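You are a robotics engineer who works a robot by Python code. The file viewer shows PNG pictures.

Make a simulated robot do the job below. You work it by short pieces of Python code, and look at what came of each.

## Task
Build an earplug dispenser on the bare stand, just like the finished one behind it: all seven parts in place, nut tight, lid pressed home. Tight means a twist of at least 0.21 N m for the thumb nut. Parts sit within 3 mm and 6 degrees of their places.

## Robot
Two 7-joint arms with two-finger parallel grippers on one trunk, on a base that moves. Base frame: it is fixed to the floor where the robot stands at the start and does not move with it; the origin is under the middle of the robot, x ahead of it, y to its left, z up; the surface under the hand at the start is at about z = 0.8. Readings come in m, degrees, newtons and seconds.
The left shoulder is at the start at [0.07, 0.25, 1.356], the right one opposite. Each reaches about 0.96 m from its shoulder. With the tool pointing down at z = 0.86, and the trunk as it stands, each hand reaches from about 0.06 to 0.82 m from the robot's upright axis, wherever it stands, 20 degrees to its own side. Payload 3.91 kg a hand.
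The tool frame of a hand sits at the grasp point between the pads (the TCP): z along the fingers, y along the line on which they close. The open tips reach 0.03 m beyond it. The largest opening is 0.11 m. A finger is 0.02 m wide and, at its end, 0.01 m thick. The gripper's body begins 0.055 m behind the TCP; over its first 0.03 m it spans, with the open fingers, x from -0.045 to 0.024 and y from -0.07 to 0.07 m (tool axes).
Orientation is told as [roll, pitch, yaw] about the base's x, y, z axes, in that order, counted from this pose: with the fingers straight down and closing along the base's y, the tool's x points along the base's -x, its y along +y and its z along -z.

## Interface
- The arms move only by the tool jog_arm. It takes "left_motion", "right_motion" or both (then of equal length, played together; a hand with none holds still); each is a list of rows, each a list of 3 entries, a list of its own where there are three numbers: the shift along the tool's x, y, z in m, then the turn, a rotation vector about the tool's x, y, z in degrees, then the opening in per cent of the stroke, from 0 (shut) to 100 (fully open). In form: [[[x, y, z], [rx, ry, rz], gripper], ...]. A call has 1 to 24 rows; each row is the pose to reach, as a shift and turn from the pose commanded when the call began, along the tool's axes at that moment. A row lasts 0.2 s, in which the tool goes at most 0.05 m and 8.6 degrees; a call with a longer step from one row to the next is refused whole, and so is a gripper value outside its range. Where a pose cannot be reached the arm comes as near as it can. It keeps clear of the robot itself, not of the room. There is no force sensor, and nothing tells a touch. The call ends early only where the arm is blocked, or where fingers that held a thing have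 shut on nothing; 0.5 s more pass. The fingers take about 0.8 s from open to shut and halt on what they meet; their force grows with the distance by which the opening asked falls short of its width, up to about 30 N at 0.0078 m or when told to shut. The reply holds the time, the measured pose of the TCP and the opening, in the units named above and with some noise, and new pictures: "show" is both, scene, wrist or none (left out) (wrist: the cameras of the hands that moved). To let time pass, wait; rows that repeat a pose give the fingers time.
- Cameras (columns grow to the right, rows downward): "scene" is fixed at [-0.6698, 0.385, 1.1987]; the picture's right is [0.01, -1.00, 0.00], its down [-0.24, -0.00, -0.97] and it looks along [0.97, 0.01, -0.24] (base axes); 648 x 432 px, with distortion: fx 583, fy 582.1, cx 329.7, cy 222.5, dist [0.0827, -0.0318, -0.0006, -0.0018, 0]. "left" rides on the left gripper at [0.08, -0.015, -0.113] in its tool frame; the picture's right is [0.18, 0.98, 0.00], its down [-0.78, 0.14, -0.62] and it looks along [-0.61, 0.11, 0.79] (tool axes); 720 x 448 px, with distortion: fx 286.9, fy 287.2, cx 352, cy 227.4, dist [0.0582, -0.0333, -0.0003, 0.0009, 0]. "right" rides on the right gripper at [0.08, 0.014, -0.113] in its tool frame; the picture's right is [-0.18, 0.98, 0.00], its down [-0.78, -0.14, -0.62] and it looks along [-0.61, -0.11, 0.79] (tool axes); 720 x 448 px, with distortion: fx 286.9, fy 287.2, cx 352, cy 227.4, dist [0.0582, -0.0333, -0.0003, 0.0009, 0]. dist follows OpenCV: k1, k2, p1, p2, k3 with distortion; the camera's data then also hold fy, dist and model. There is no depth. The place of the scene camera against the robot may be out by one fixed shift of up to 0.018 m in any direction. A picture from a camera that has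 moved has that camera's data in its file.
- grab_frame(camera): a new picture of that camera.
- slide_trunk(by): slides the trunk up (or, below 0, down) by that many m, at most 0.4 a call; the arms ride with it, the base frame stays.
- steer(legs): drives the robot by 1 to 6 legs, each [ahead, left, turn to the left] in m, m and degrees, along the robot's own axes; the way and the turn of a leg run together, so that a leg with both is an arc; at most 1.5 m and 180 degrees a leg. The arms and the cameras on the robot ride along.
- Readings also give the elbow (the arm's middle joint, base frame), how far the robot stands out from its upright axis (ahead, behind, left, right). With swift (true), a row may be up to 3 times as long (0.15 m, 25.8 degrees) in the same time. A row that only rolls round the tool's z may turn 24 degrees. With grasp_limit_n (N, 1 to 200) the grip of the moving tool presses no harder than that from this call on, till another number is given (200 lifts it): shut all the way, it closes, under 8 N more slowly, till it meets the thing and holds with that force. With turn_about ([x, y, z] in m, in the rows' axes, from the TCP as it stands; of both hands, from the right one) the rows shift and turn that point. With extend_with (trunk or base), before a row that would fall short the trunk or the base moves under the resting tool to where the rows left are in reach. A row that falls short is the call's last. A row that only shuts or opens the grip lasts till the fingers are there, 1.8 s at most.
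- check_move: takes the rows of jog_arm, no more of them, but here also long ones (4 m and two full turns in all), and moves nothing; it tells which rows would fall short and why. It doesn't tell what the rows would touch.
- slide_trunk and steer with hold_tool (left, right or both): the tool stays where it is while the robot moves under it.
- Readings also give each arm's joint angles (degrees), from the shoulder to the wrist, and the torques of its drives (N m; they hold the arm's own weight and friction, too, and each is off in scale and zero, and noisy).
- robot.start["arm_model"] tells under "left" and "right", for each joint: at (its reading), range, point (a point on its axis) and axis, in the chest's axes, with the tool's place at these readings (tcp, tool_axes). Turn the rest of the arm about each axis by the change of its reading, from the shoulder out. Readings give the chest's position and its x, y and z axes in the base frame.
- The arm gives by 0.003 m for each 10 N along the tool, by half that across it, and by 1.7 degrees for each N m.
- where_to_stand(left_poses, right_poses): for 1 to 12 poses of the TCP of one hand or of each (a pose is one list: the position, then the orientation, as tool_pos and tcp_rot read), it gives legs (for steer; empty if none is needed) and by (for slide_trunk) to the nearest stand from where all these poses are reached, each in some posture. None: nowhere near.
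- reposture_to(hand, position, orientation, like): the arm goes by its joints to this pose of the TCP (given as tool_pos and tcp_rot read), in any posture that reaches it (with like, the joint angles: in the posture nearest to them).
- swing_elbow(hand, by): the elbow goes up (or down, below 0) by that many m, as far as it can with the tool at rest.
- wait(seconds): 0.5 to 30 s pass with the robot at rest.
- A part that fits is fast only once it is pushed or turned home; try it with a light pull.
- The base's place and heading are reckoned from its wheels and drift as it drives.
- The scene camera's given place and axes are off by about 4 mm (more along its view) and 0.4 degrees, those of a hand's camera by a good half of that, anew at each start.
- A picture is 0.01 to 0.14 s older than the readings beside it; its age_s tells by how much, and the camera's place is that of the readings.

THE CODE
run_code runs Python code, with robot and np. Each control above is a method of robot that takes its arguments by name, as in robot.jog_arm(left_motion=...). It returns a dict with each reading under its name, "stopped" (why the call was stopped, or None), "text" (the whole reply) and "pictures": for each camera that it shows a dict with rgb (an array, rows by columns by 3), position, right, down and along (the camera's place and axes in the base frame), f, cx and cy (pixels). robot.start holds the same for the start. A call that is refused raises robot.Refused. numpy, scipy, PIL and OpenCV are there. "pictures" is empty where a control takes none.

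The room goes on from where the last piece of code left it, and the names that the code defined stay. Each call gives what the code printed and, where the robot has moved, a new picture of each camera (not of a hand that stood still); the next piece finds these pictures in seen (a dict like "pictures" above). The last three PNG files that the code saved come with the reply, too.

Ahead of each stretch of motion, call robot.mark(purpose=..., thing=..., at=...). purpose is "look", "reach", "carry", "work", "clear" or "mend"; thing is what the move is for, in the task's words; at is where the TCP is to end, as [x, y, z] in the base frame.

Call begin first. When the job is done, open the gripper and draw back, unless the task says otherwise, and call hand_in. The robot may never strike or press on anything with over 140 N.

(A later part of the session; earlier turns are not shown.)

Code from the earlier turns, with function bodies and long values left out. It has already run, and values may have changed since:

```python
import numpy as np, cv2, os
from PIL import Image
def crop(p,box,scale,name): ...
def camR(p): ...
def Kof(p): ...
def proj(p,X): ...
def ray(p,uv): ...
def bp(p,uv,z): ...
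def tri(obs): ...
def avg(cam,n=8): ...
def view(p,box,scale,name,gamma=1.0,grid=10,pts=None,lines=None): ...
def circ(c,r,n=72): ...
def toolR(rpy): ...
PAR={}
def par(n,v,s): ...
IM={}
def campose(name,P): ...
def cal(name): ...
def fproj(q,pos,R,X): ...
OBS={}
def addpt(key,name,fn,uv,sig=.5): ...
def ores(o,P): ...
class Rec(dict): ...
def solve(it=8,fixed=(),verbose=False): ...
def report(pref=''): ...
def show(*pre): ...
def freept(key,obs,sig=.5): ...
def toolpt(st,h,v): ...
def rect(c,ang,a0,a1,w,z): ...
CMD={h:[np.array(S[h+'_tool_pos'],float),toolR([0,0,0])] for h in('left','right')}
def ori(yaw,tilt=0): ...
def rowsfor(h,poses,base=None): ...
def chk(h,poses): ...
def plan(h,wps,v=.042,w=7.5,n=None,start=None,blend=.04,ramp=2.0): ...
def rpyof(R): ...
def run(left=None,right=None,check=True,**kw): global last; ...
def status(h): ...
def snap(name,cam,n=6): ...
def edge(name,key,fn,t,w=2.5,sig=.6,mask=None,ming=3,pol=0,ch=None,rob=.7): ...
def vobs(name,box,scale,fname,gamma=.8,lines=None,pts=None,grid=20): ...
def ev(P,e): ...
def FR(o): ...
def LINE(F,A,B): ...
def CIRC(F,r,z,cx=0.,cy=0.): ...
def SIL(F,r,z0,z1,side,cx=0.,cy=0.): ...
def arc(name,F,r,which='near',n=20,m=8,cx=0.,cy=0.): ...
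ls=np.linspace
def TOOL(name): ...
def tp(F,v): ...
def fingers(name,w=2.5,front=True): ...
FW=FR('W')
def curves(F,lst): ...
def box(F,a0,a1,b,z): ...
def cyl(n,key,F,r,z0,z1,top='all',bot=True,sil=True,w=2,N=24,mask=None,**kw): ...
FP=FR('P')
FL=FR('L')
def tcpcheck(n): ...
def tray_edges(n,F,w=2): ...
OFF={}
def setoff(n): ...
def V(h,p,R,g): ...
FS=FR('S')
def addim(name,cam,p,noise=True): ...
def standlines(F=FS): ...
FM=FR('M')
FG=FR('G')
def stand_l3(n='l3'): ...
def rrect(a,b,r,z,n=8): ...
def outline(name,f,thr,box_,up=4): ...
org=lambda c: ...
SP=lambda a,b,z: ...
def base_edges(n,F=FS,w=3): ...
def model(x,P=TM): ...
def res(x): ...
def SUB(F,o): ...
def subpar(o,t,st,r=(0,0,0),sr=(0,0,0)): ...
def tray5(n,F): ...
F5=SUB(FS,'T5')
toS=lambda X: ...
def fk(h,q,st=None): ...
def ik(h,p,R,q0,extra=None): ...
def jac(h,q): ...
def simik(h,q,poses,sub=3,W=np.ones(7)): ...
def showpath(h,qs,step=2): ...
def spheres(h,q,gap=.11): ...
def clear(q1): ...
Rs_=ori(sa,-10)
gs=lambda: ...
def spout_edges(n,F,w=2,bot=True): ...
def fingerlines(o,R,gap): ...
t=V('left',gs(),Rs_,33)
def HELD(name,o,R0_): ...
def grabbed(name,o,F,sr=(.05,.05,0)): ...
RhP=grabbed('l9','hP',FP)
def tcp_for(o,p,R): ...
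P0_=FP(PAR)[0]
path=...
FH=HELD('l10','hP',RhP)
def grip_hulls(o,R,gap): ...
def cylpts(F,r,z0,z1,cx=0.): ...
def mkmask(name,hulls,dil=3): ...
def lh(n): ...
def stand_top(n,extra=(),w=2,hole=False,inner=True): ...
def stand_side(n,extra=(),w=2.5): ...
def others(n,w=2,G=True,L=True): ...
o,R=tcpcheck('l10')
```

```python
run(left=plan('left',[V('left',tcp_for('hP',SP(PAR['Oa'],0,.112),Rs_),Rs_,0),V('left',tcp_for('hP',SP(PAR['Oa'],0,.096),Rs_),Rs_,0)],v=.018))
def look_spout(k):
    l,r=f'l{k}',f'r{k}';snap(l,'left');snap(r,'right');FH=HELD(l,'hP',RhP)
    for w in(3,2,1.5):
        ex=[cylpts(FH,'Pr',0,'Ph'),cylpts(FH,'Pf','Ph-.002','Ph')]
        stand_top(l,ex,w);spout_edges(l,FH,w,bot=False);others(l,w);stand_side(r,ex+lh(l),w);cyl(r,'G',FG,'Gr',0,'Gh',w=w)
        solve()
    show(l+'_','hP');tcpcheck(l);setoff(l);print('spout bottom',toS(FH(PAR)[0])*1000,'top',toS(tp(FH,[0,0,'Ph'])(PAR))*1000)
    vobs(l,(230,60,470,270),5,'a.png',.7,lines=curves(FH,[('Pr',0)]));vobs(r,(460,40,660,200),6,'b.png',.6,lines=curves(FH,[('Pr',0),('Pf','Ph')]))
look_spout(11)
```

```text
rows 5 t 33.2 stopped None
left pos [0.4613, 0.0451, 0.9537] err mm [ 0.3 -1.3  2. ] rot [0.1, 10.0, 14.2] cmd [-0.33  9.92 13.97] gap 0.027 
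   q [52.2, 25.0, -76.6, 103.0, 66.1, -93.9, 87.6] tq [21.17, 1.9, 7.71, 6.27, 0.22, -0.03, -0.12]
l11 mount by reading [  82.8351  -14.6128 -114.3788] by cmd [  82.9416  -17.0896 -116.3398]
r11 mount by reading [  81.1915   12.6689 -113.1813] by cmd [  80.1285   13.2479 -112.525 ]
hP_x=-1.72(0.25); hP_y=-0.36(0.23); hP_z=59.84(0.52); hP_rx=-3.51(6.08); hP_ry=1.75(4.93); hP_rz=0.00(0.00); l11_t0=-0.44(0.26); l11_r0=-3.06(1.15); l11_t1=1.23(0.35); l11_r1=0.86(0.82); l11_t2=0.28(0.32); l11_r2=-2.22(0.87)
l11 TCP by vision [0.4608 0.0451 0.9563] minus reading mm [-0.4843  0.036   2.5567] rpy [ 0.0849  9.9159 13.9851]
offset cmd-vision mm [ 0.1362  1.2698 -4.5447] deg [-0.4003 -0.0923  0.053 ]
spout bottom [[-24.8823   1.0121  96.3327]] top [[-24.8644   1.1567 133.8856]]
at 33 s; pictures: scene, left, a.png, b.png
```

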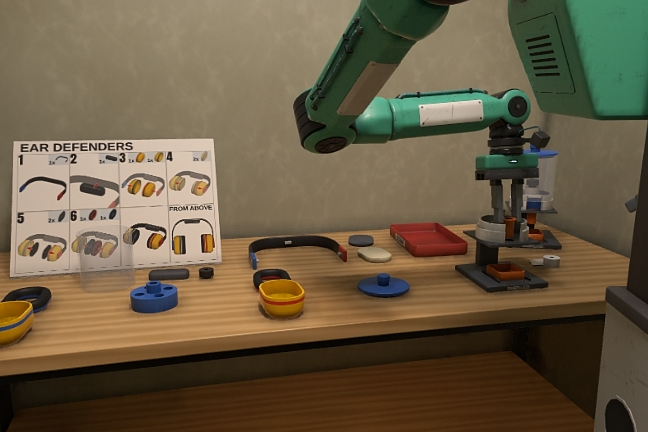

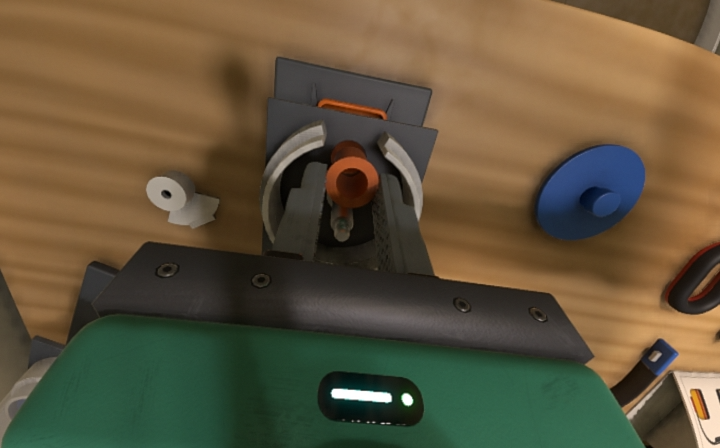

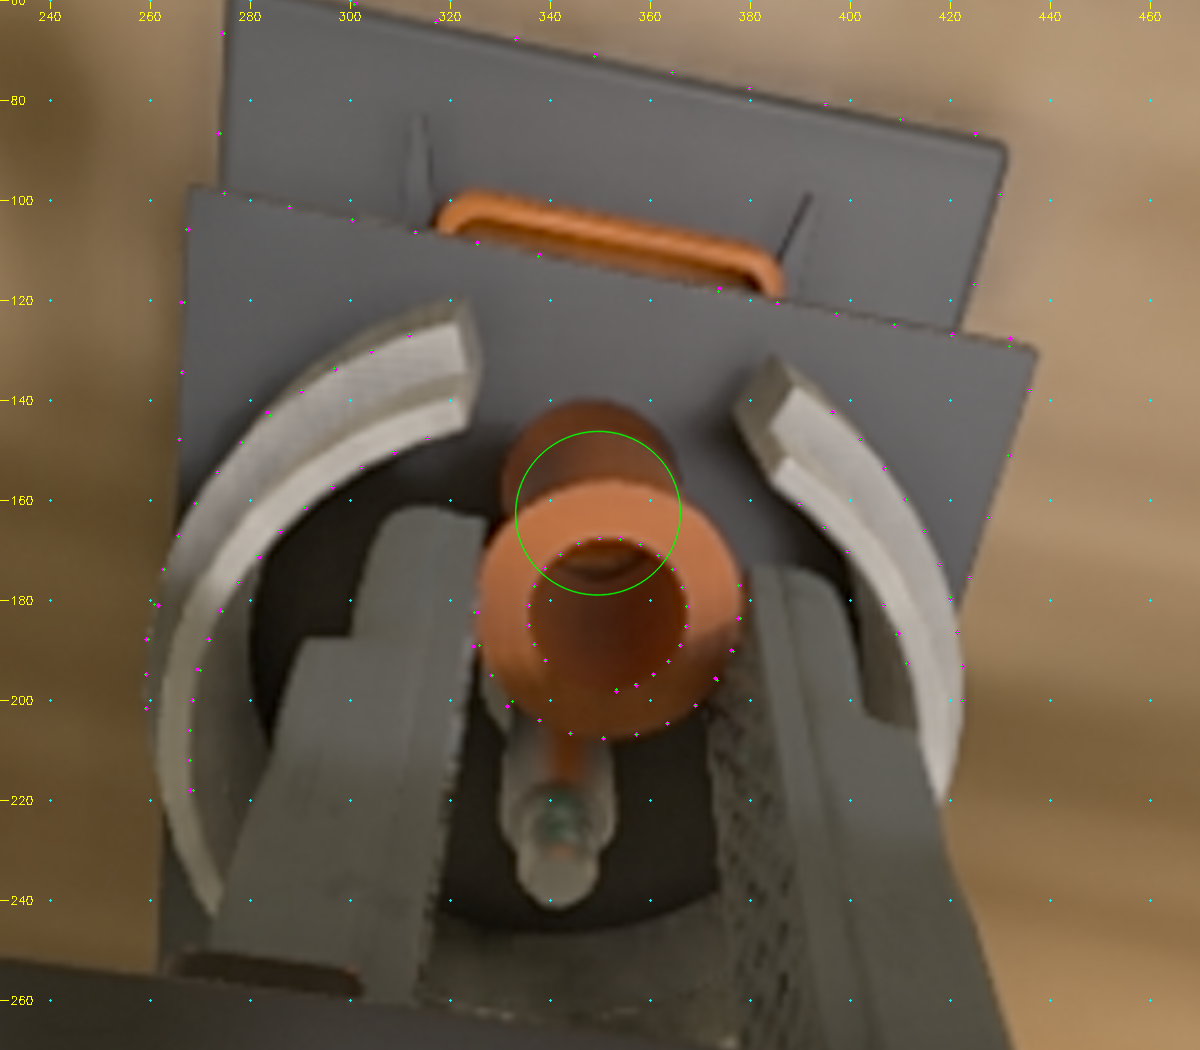

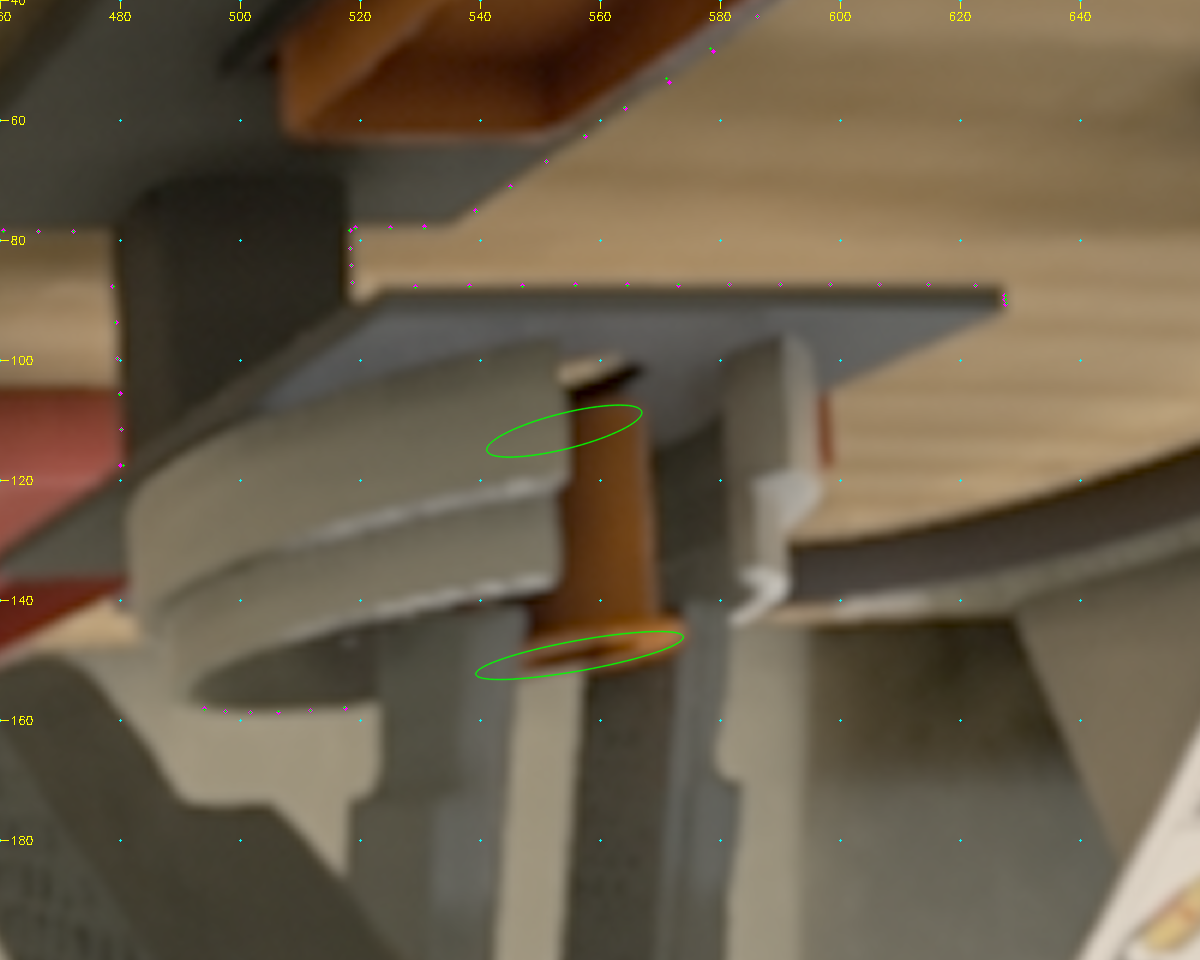

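```python
run(left=[V('left',tcp_for('hP',SP(PAR['Oa'],0.0002,z),Rs_),Rs_,0) for z in(.094,.090,.085)])
look_spout(12)
```

```text
rows 3 t 34.3 stopped None
left pos [0.4596, 0.0434, 0.9429] err mm [-0.4 -2.   2.5] rot [-0.4, 10.2, 14.1] cmd [-0.42 10.01 13.86] gap 0.027 
   q [51.2, 25.0, -76.9, 102.3, 65.1, -92.4, 86.8] tq [20.66, 1.18, 7.41, 5.93, 0.23, -0.07, -0.16]
l12 mount by reading [  80.9165  -13.4572 -113.1698] by cmd [  81.7249  -15.6187 -115.7859]
r12 mount by reading [  81.2439   12.7154 -113.2527] by cmd [  80.1807   13.2944 -112.5966]
hP_x=-1.75(0.24); hP_y=-0.39(0.23); hP_z=59.85(0.51); hP_rx=-3.99(5.96); hP_ry=1.29(4.82); hP_rz=0.00(0.00); l12_t0=-0.08(0.24); l12_r0=-1.18(1.09); l12_t1=-0.03(0.32); l12_r1=0.20(0.77); l12_t2=-0.20(0.29); l12_r2=-1.94(0.82)
l12 TCP by vision [0.4592 0.0448 0.9439] minus reading mm [-0.426   1.3876  0.9661] rpy [-0.4319 10.0624 13.8951]
offset cmd-vision mm [ 0.776   0.6083 -3.4999] deg [ 0.0277 -0.0509 -0.0427]
spout bottom [[-26.6868   0.4974  83.9488]] top [[-26.5858   0.9975 121.5216]]
at 34 s; pictures: scene, left, a.png, b.png
```

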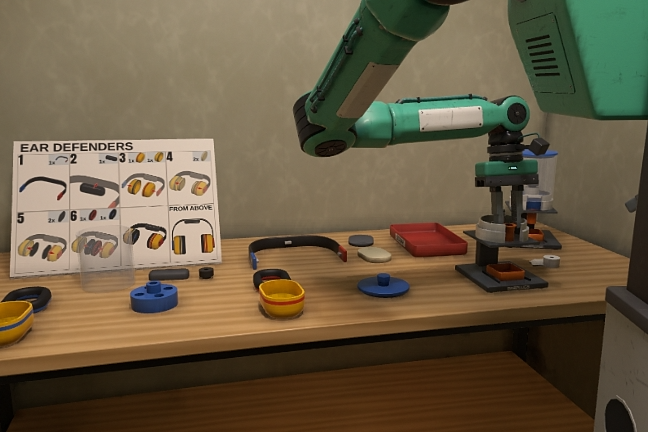

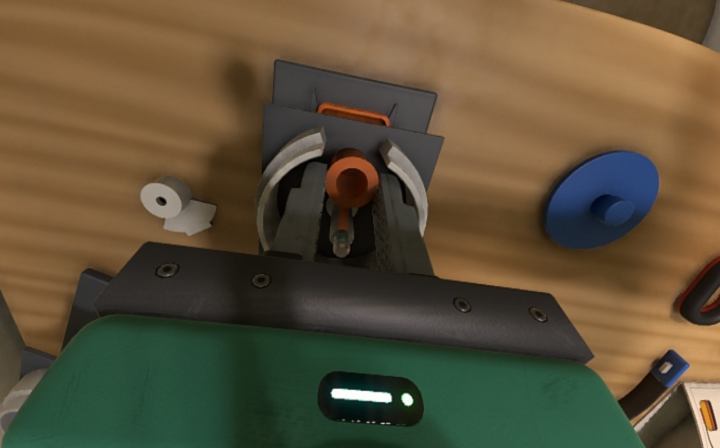

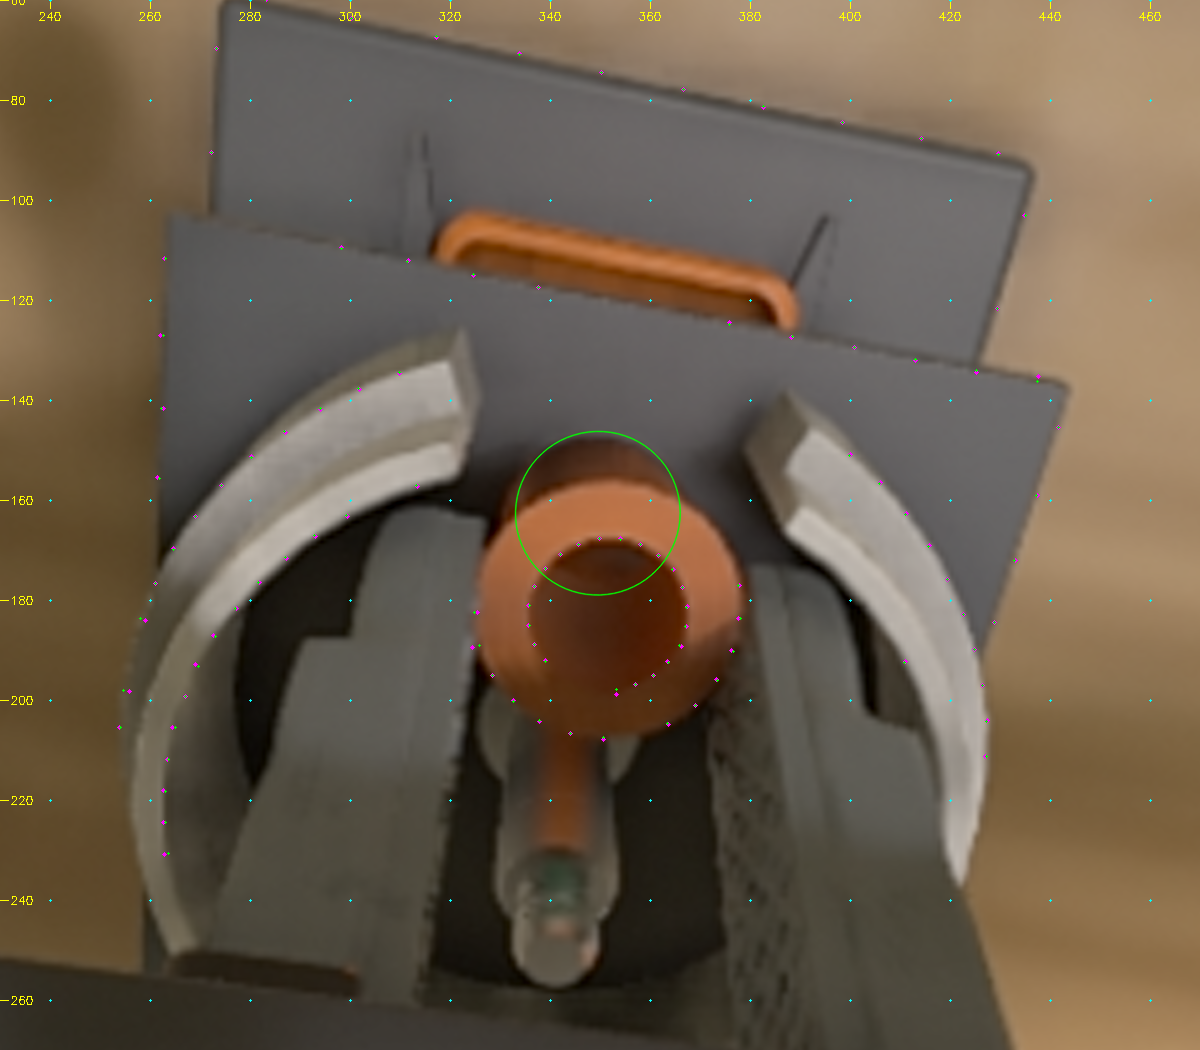

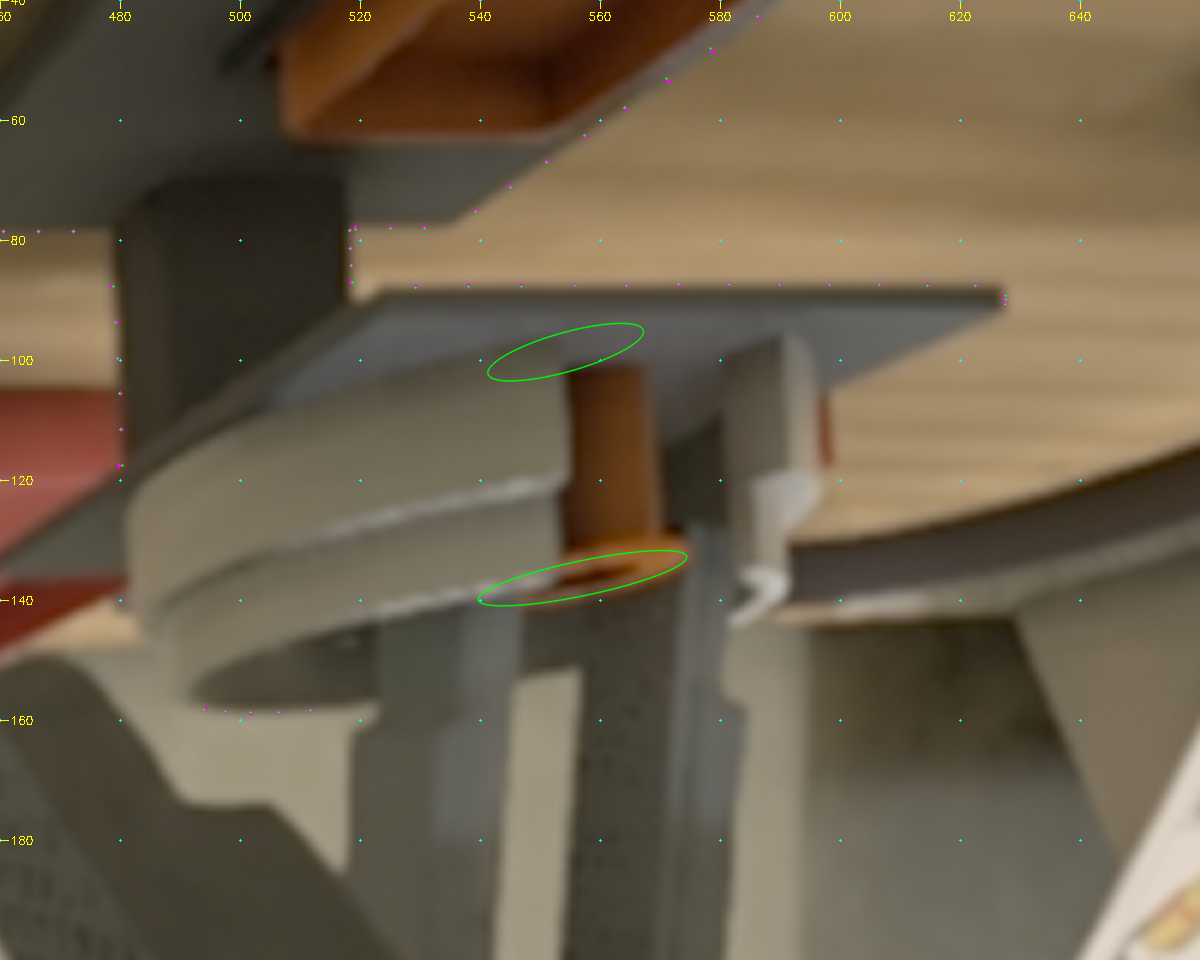

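```python
path=[V('left',tcp_for('hP',SP(PAR['Oa']+.0004,0.0,z),Rs_),Rs_,0) for z in(.079,.071,.0648)]
path+=[(path[-1][0],path[-1][1],28)]
run(left=path)
snap('l13','left');snap('r13','right');snap('s13','scene')
subpar('Pin',(PAR['Oa'],0,.0899+.002-PAR['Ph']),(.001,.001,.003),sr=(.02,.02,0));FPi=SUB(FS,'Pin')
view(cal('l13'),(230,60,470,270),5,'a.png',.6,20,lines=curves(FPi,[('Pf','Ph')]));view(cal('r13'),(460,20,660,200),6,'b.png',.6,20,lines=curves(FPi,[('Pr',0),('Pf','Ph')]))
```

```text
rows 4 t 35.6 stopped None
left pos [0.4601, 0.0424, 0.9233] err mm [-0.9 -2.3  2.1] rot [0.1, 10.2, 13.9] cmd [ 0.01  9.94 13.83] gap 0.031 
   q [50.2, 24.2, -77.8, 100.0, 63.8, -91.3, 85.8] tq [21.57, 1.21, 7.51, 6.45, 0.28, -0.1, -0.11]
l13 mount by reading [  80.8152  -15.1463 -115.3379] by cmd [  82.019   -17.3784 -117.4744]
r13 mount by reading [  81.495    12.874  -113.1052] by cmd [  80.4665   13.3658 -112.4817]
at 36 s; pictures: scene, left, a.png, b.png
```

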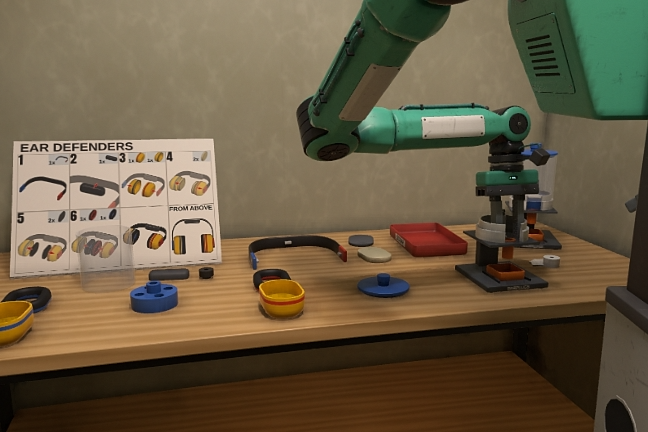

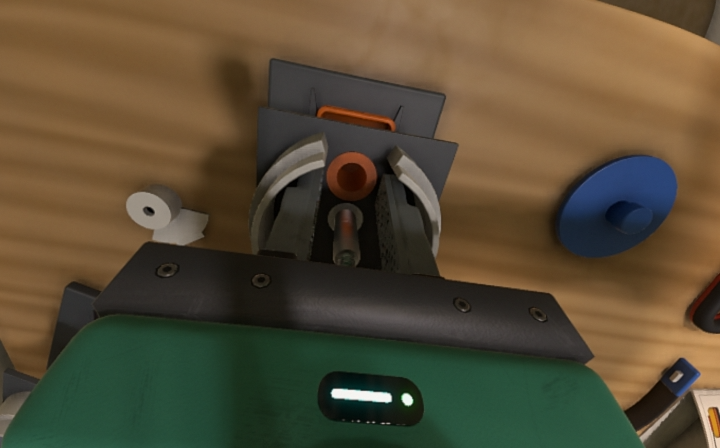

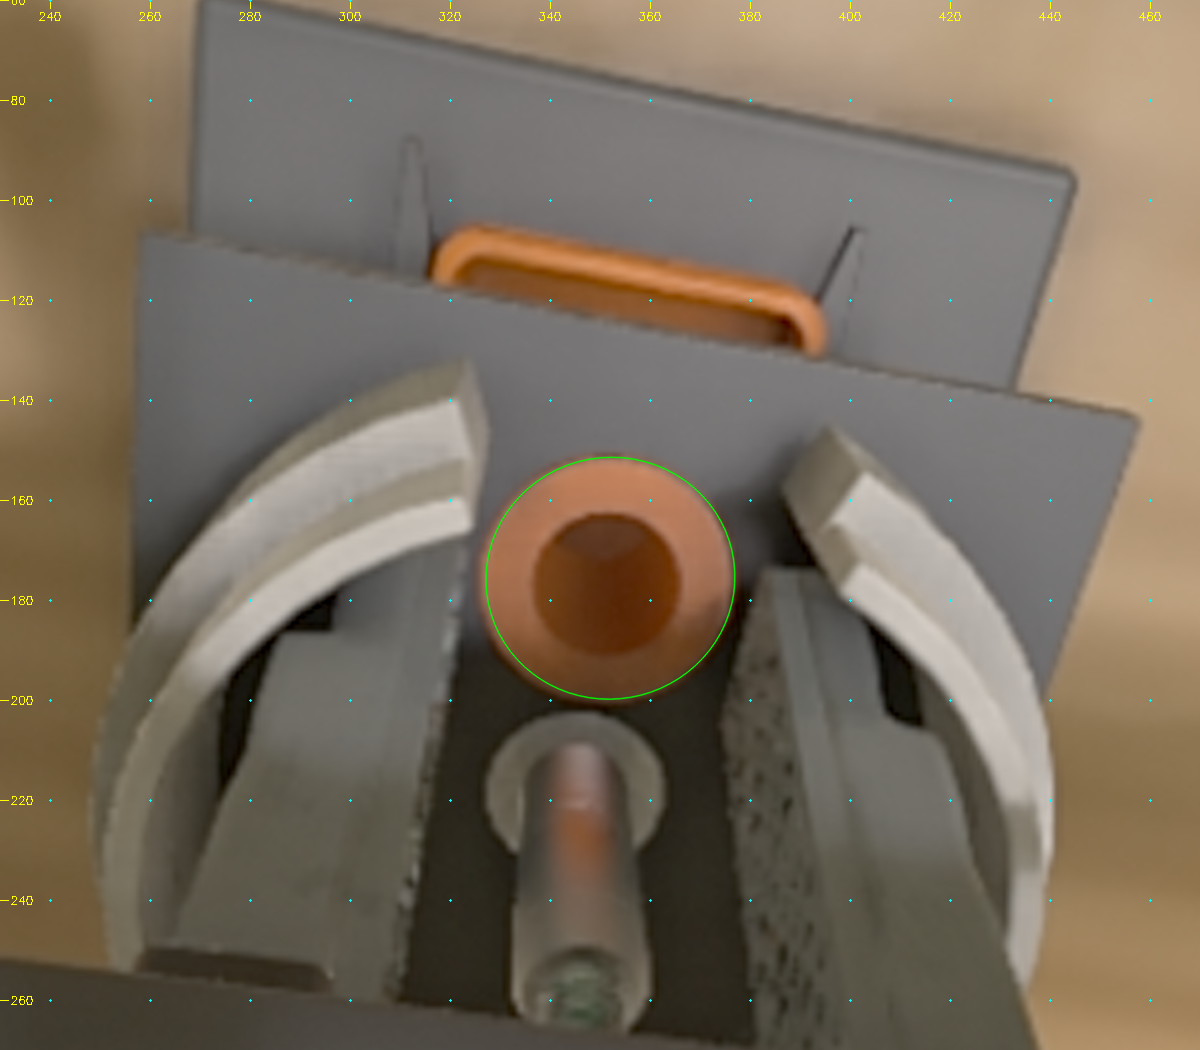

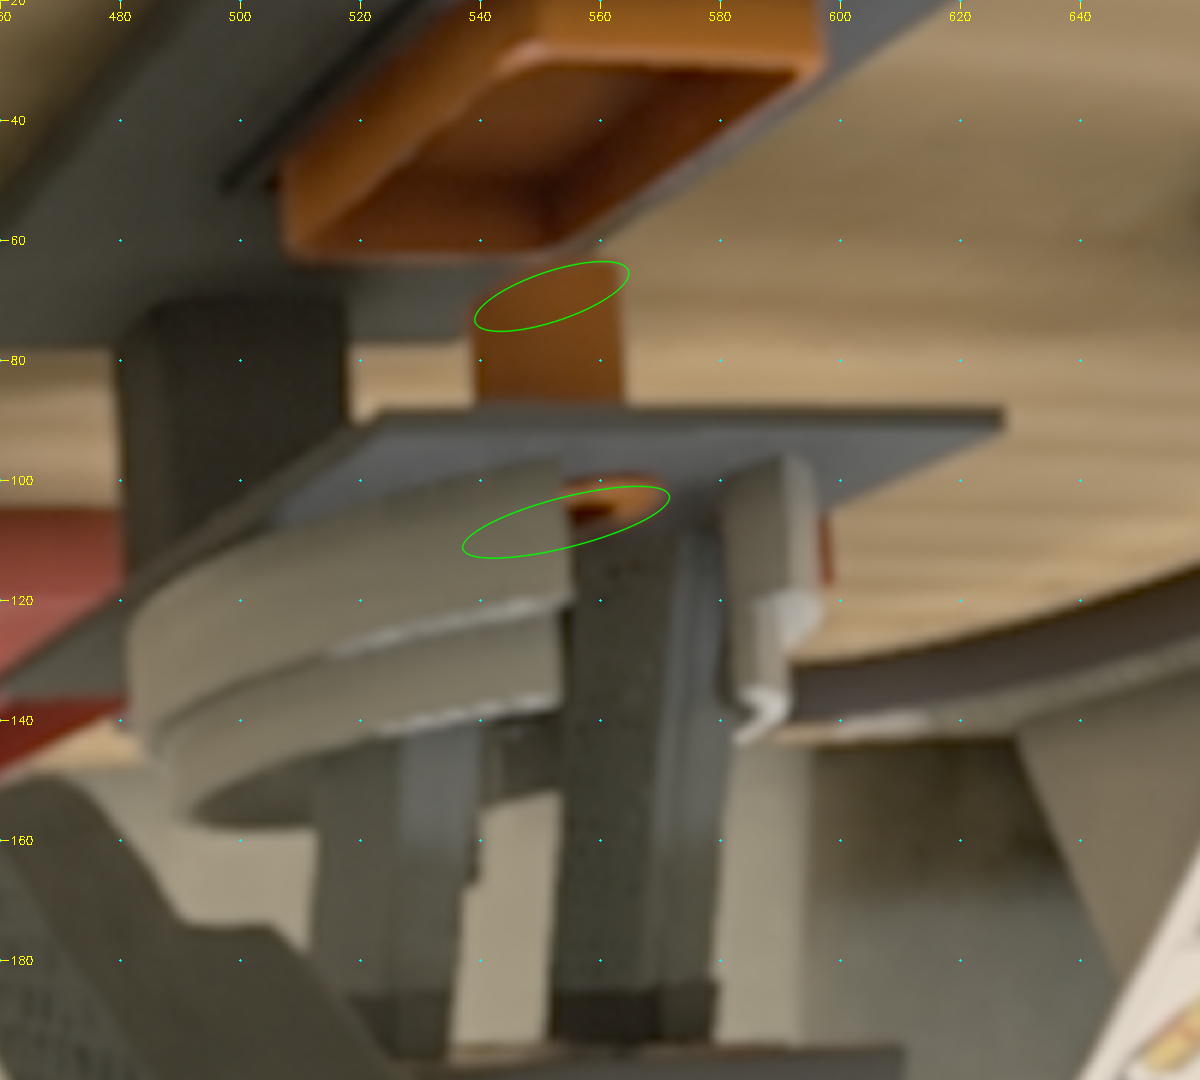

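```python
for w in(3,2,1.5):
    stand_top('l13',[],w);others('l13',w);cyl('l13','H',FS,'Hr',.105,'Hz',top=None,bot=False,w=w);edge('l13','Q',CIRC(FS,'Qr','Qz'),ls(70,290,14),w);solve()
show('H','Q','W','R')
def toF(F,X):
    o,R=F(PAR);return (np.atleast_2d(X)-o)@R
def polar(X):return np.c_[np.hypot(X[:,0],X[:,1])*1000,np.degrees(np.arctan2(X[:,1],X[:,0]))]
print('loose',polar(toF(FW,bp(cal('l0'),[(514,21.7),(544,36)],PAR['zt']+PAR['Wh']))))
print('model',polar(toF(FM,bp(cal('r0'),[(263,259),(297,258.3)],PAR['zt']+.1175))))
q=cal('r0');im=q['rgbf']
sub=im[235:280,245:315];g=sub[...,2]-.5*sub[...,0];g=cv2.resize(g,None,fx=16,fy=16,interpolation=cv2.INTER_CUBIC);lo,hi=np.percentile(g,[2,99.8])
g=(np.clip((g-lo)/(hi-lo),0,1)*255).astype(np.uint8);g=np.dstack([g]*3)
for a in(0,90,180,270):
    u=(proj(q,CIRC(FM,.008,.1175,.026*np.cos(np.radians(a)),.026*np.sin(np.radians(a)))(PAR,ls(0,360,13),None))-[245-.5,235-.5])*16
    for x in u:cv2.circle(g,tuple(int(v) for v in x),2,(0,255,0),-1)
u=(proj(q,CIRC(FM,'Ri','Rz')(PAR,ls(0,360,50),None))-[245-.5,235-.5])*16
for x in u:cv2.circle(g,tuple(int(v) for v in x),2,(255,0,0),-1)
Image.fromarray(g).save('a.png')
```

```text
W_x=330.71(0.69); W_y=711.54(0.75); Wr=40.39(0.12); Wh=25.73(0.20); Whr=12.39(0.15); Whh=41.22(0.24); Wbr=6.82(0.17); Ri=42.61(0.07); Ro=45.94(0.31); Ro2=50.97(0.08); Rs=111.43(0.24); Rz=125.03(0.23); Hr=6.49(0.10); Hz=134.46(0.60); Qr=10.62(0.10); Qz=92.22(0.49)
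loose [[ 26.0212 -54.4948]
 [ 25.6751  35.9287]]
model [[ 28.856  -85.9417]
 [ 25.6287  84.7976]]
at 36 s; pictures: a.png
```

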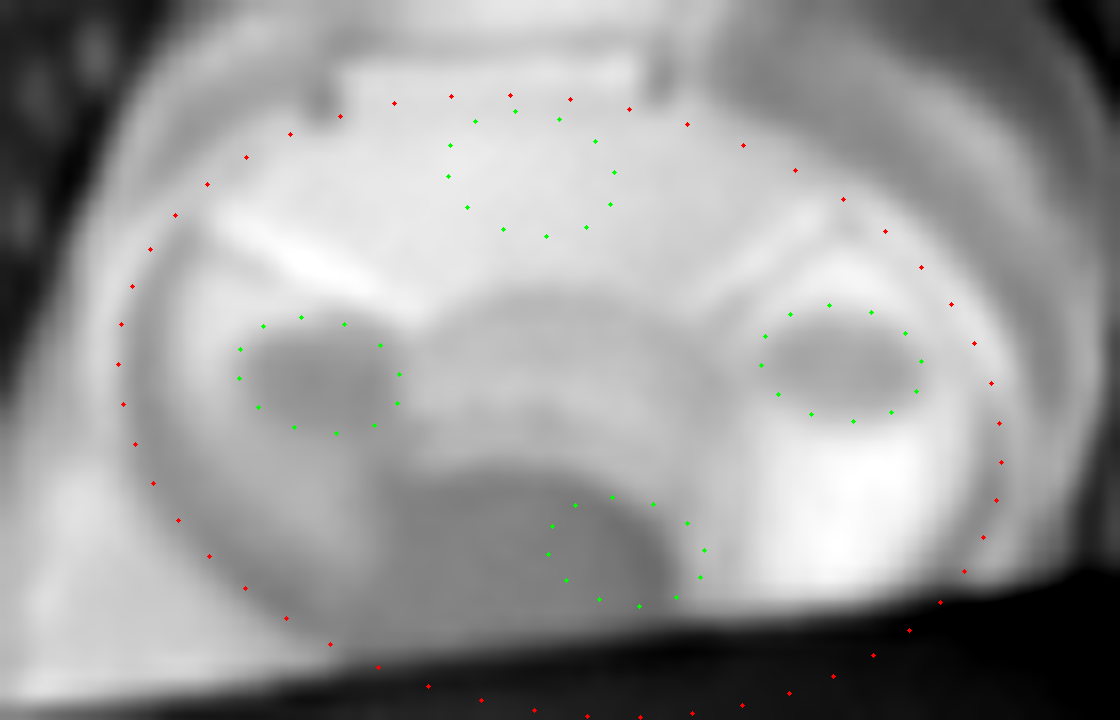

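```python
c=CMD['left'];up=c[0]-c[1][:,2]*.068
robot.mark(purpose='clear',thing='orange spout',at=up.round(4).tolist())
run(left=plan('left',[(up,c[1],28)],v=.03,ramp=1.5))
par('W_a',np.radians(35.7),.05)
for k in [k for k in OBS if k[1][0]=='W']:
    if k[1][-1] in 'tb':OBS[k]['t']=OBS[k]['t']-35.7
Rw=ori(35.7);gw=lambda:tp(FW,[0,0,'Wh+.0025+.03'])(PAR)
OFF['left']=(np.array([.002,.001,-.003]),np.eye(3))
robot.mark(purpose='reach',thing='blue dosing wheel',at=gw().round(4).tolist())
path=plan('left',[V('left',SP(-.01,.12,.2),ori(18,-7),35),V('left',gw()+[0.005,-.03,.07],Rw,45),V('left',gw()+[0,0,.028],Rw,45)],v=.047,blend=.04)
run(left=path)
snap('l14','left');snap('s14','scene')
par('Wp',.026,.001);par('Wpr',.008,.001)
def wheel_lines(F):return curves(F,[('Wr',0),('Wr','Wh'),('Whr','Whh'),('Wbr','Whh'),('Wpr','Wh','Wp'),('Wpr','Wh','-Wp'),('Wpr','Wh',0,'Wp'),('Wpr','Wh',0,'-Wp')])
view(cal('l14'),(260,60,460,240),6,'a.png',.7,20,lines=wheel_lines(FW))
```

```text
rows 4 t 36.8 stopped None
left pos [0.4701, 0.0454, 0.9889] err mm [-2.3 -2.1  0.7] rot [0.1, 10.2, 13.9] cmd [ 0.01  9.94 13.83] gap 0.031 
   q [55.1, 24.9, -74.8, 104.1, 69.5, -96.8, 88.4] tq [22.33, 0.77, 8.03, 5.25, 0.36, -0.09, -0.22]
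rows 18 t 40.9 stopped None
left pos [0.3299, 0.7151, 0.8864] err mm [-2.8  2.6  2.4] rot [0.0, 0.3, 35.6] cmd [ 0.   0.  35.7] gap 0.0481 
   q [27.5, 90.9, -74.6, 84.1, 97.5, -43.6, 25.8] tq [6.28, 21.62, 6.13, 0.0, 0.04, 0.05, -0.11]
l14 mount by reading [  81.8291  -15.0238 -114.7731] by cmd [  82.0449  -11.1654 -117.5603]
at 41 s; pictures: scene, left, a.png
```

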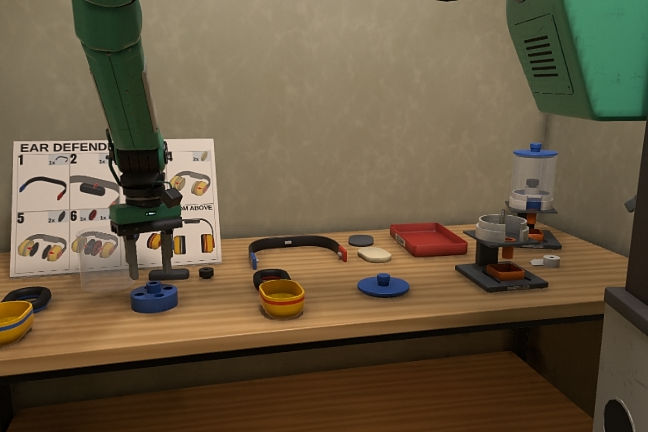

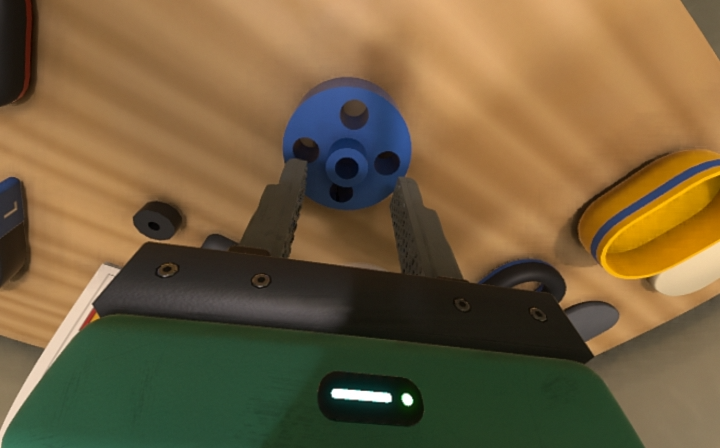

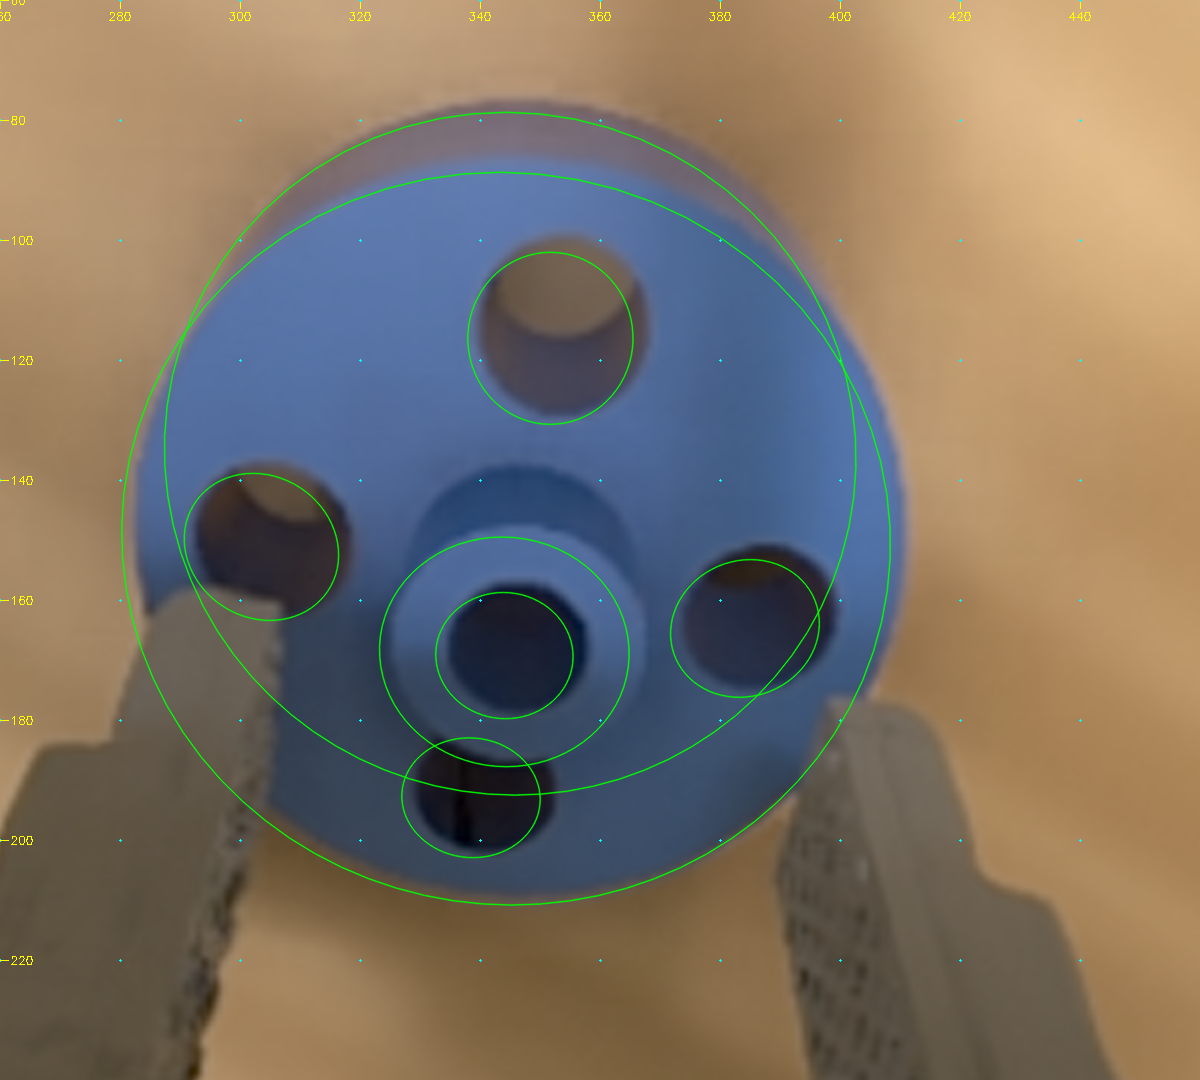

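```python
def wheel_edges(n,F,w=2,bot=True):
    H=lh(n);m=mkmask(n,H);m2=mkmask(n,H+[cylpts(F,'Whr','Wh','Whh')],2)
    edge(n,'Wt',CIRC(F,'Wr','Wh'),arc(n,F,'Wr','far',30),w,mask=m)
    if bot:edge(n,'Wb',CIRC(F,'Wr',0),arc(n,F,'Wr','near',14),w,mask=m)
    edge(n,'Wbt',CIRC(F,'Wbr','Whh'),ls(0,345,24),w);edge(n,'Wht',CIRC(F,'Whr','Whh'),arc(n,F,'Whr','near',10),w,mask=m);edge(n,'Whb',CIRC(F,'Whr','Wh'),arc(n,F,'Whr','near',10,20),w,mask=m)
    for i,(cx,cy) in enumerate([('Wp',0),('-Wp',0),(0,'Wp'),(0,'-Wp')]):edge(n,f'Wp{i}',CIRC(F,'Wpr','Wh',cx,cy),ls(0,337.5,16),w,mask=m2)
for w in(4,2,1.5):wheel_edges('l14',FW,w);solve()
show('l14','W');report('l14');o,R=tcpcheck('l14');setoff('l14');print('hub in tool',R.T@(gw()-o)*1000)
Rw=ori(np.degrees(PAR['W_a']))
path=plan('left',[V('left',gw()+[0,0,.012],Rw,40),V('left',gw(),Rw,36)],v=.016,ramp=1.5)
path+=[(path[-1][0],path[-1][1],0)]
run(left=path,grasp_limit_n=30)
snap('l15','left')
RhW=grabbed('l15','hW',FW,sr=(.02,.02,.03))
for w in(4,2,1.5):wheel_edges('l15',HELD('l15','hW',RhW),w);solve()
show('hW');o,R=tcpcheck('l15');setoff('l15');print(HELD('l15','hW',RhW)(PAR),FW(PAR)[0])
vobs('l15',(260,80,460,260),6,'a.png',.7);view(cal('l14'),(120,185,200,255),12,'b.png',.6)
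```

```text
W_x=330.10(0.59); W_y=711.27(0.64); Wr=40.44(0.11); Wh=25.71(0.19); Whr=12.48(0.08); Whh=41.33(0.21); Wbr=6.96(0.07); W_a=631.94(3.44); l14_t0=-0.61(0.45); l14_r0=-0.99(1.50); l14_t1=0.19(0.44); l14_r1=-1.08(1.57); l14_t2=0.39(0.45); l14_r2=-0.33(1.69); Wp=26.02(0.10); Wpr=8.28(0.06)
('l14', 'Wt') 19 mean -0.03 rms 0.13
('l14', 'Wb') 13 mean 0.05 rms 0.15
('l14', 'Wbt') 24 mean 0.04 rms 0.15
('l14', 'Wht') 10 mean 0.08 rms 0.17
('l14', 'Whb') 10 mean -0.02 rms 0.10
('l14', 'Wp0') 11 mean -0.10 rms 0.13
('l14', 'Wp1') 16 mean 0.09 rms 0.15
('l14', 'Wp2') 16 mean 0.02 rms 0.09
('l14', 'Wp3') 12 mean -0.08 rms 0.16
l14 TCP by vision [0.3298 0.7142 0.8885] minus reading mm [-0.1193 -0.9036  2.0858] rpy [ 0.147   0.2998 35.419 ]
offset cmd-vision mm [ 2.9312 -1.6525 -4.4461] deg [ 0.0548 -0.3293  0.2813]
hub in tool [ 1.2785 -2.6429 29.4147]
rows 5 t 42.4 stopped None
left pos [0.332, 0.7093, 0.8559] err mm [-1.  -0.3  1.3] rot [0.1, 0.0, 36.7] cmd [-0.15 -0.3  36.49] gap 0.0243 
   q [26.3, 87.6, -75.2, 81.7, 95.7, -41.3, 28.0] tq [7.75, 22.43, 5.94, 0.54, 0.04, -0.01, -0.12]
l15 mount by reading [  81.5777  -14.2002 -115.625 ] by cmd [  81.9369  -14.6558 -117.2637]
hW_x=-0.28(0.25); hW_y=-0.36(0.13); hW_z=57.41(0.54); hW_rx=-2.24(3.94); hW_ry=3.01(3.46); hW_rz=5.17(3.24)
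l15 TCP by vision [0.3309 0.7096 0.8593] minus reading mm [-1.0783  0.3255  3.3648] rpy [ 0.3308 -0.1099 36.5608]
offset cmd-vision mm [ 2.1107 -0.0041 -4.6394] deg [-0.2755 -0.4377 -0.0734]
(array([0.3312, 0.7098, 0.8019]), array([[ 0.8038, -0.5949,  0.0011],
       [ 0.5949,  0.8038,  0.0036],
       [-0.003 , -0.0022,  1.    ]])) [0.3301 0.7113 0.8009]
at 42 s; pictures: scene, left, a.png, b.png
```

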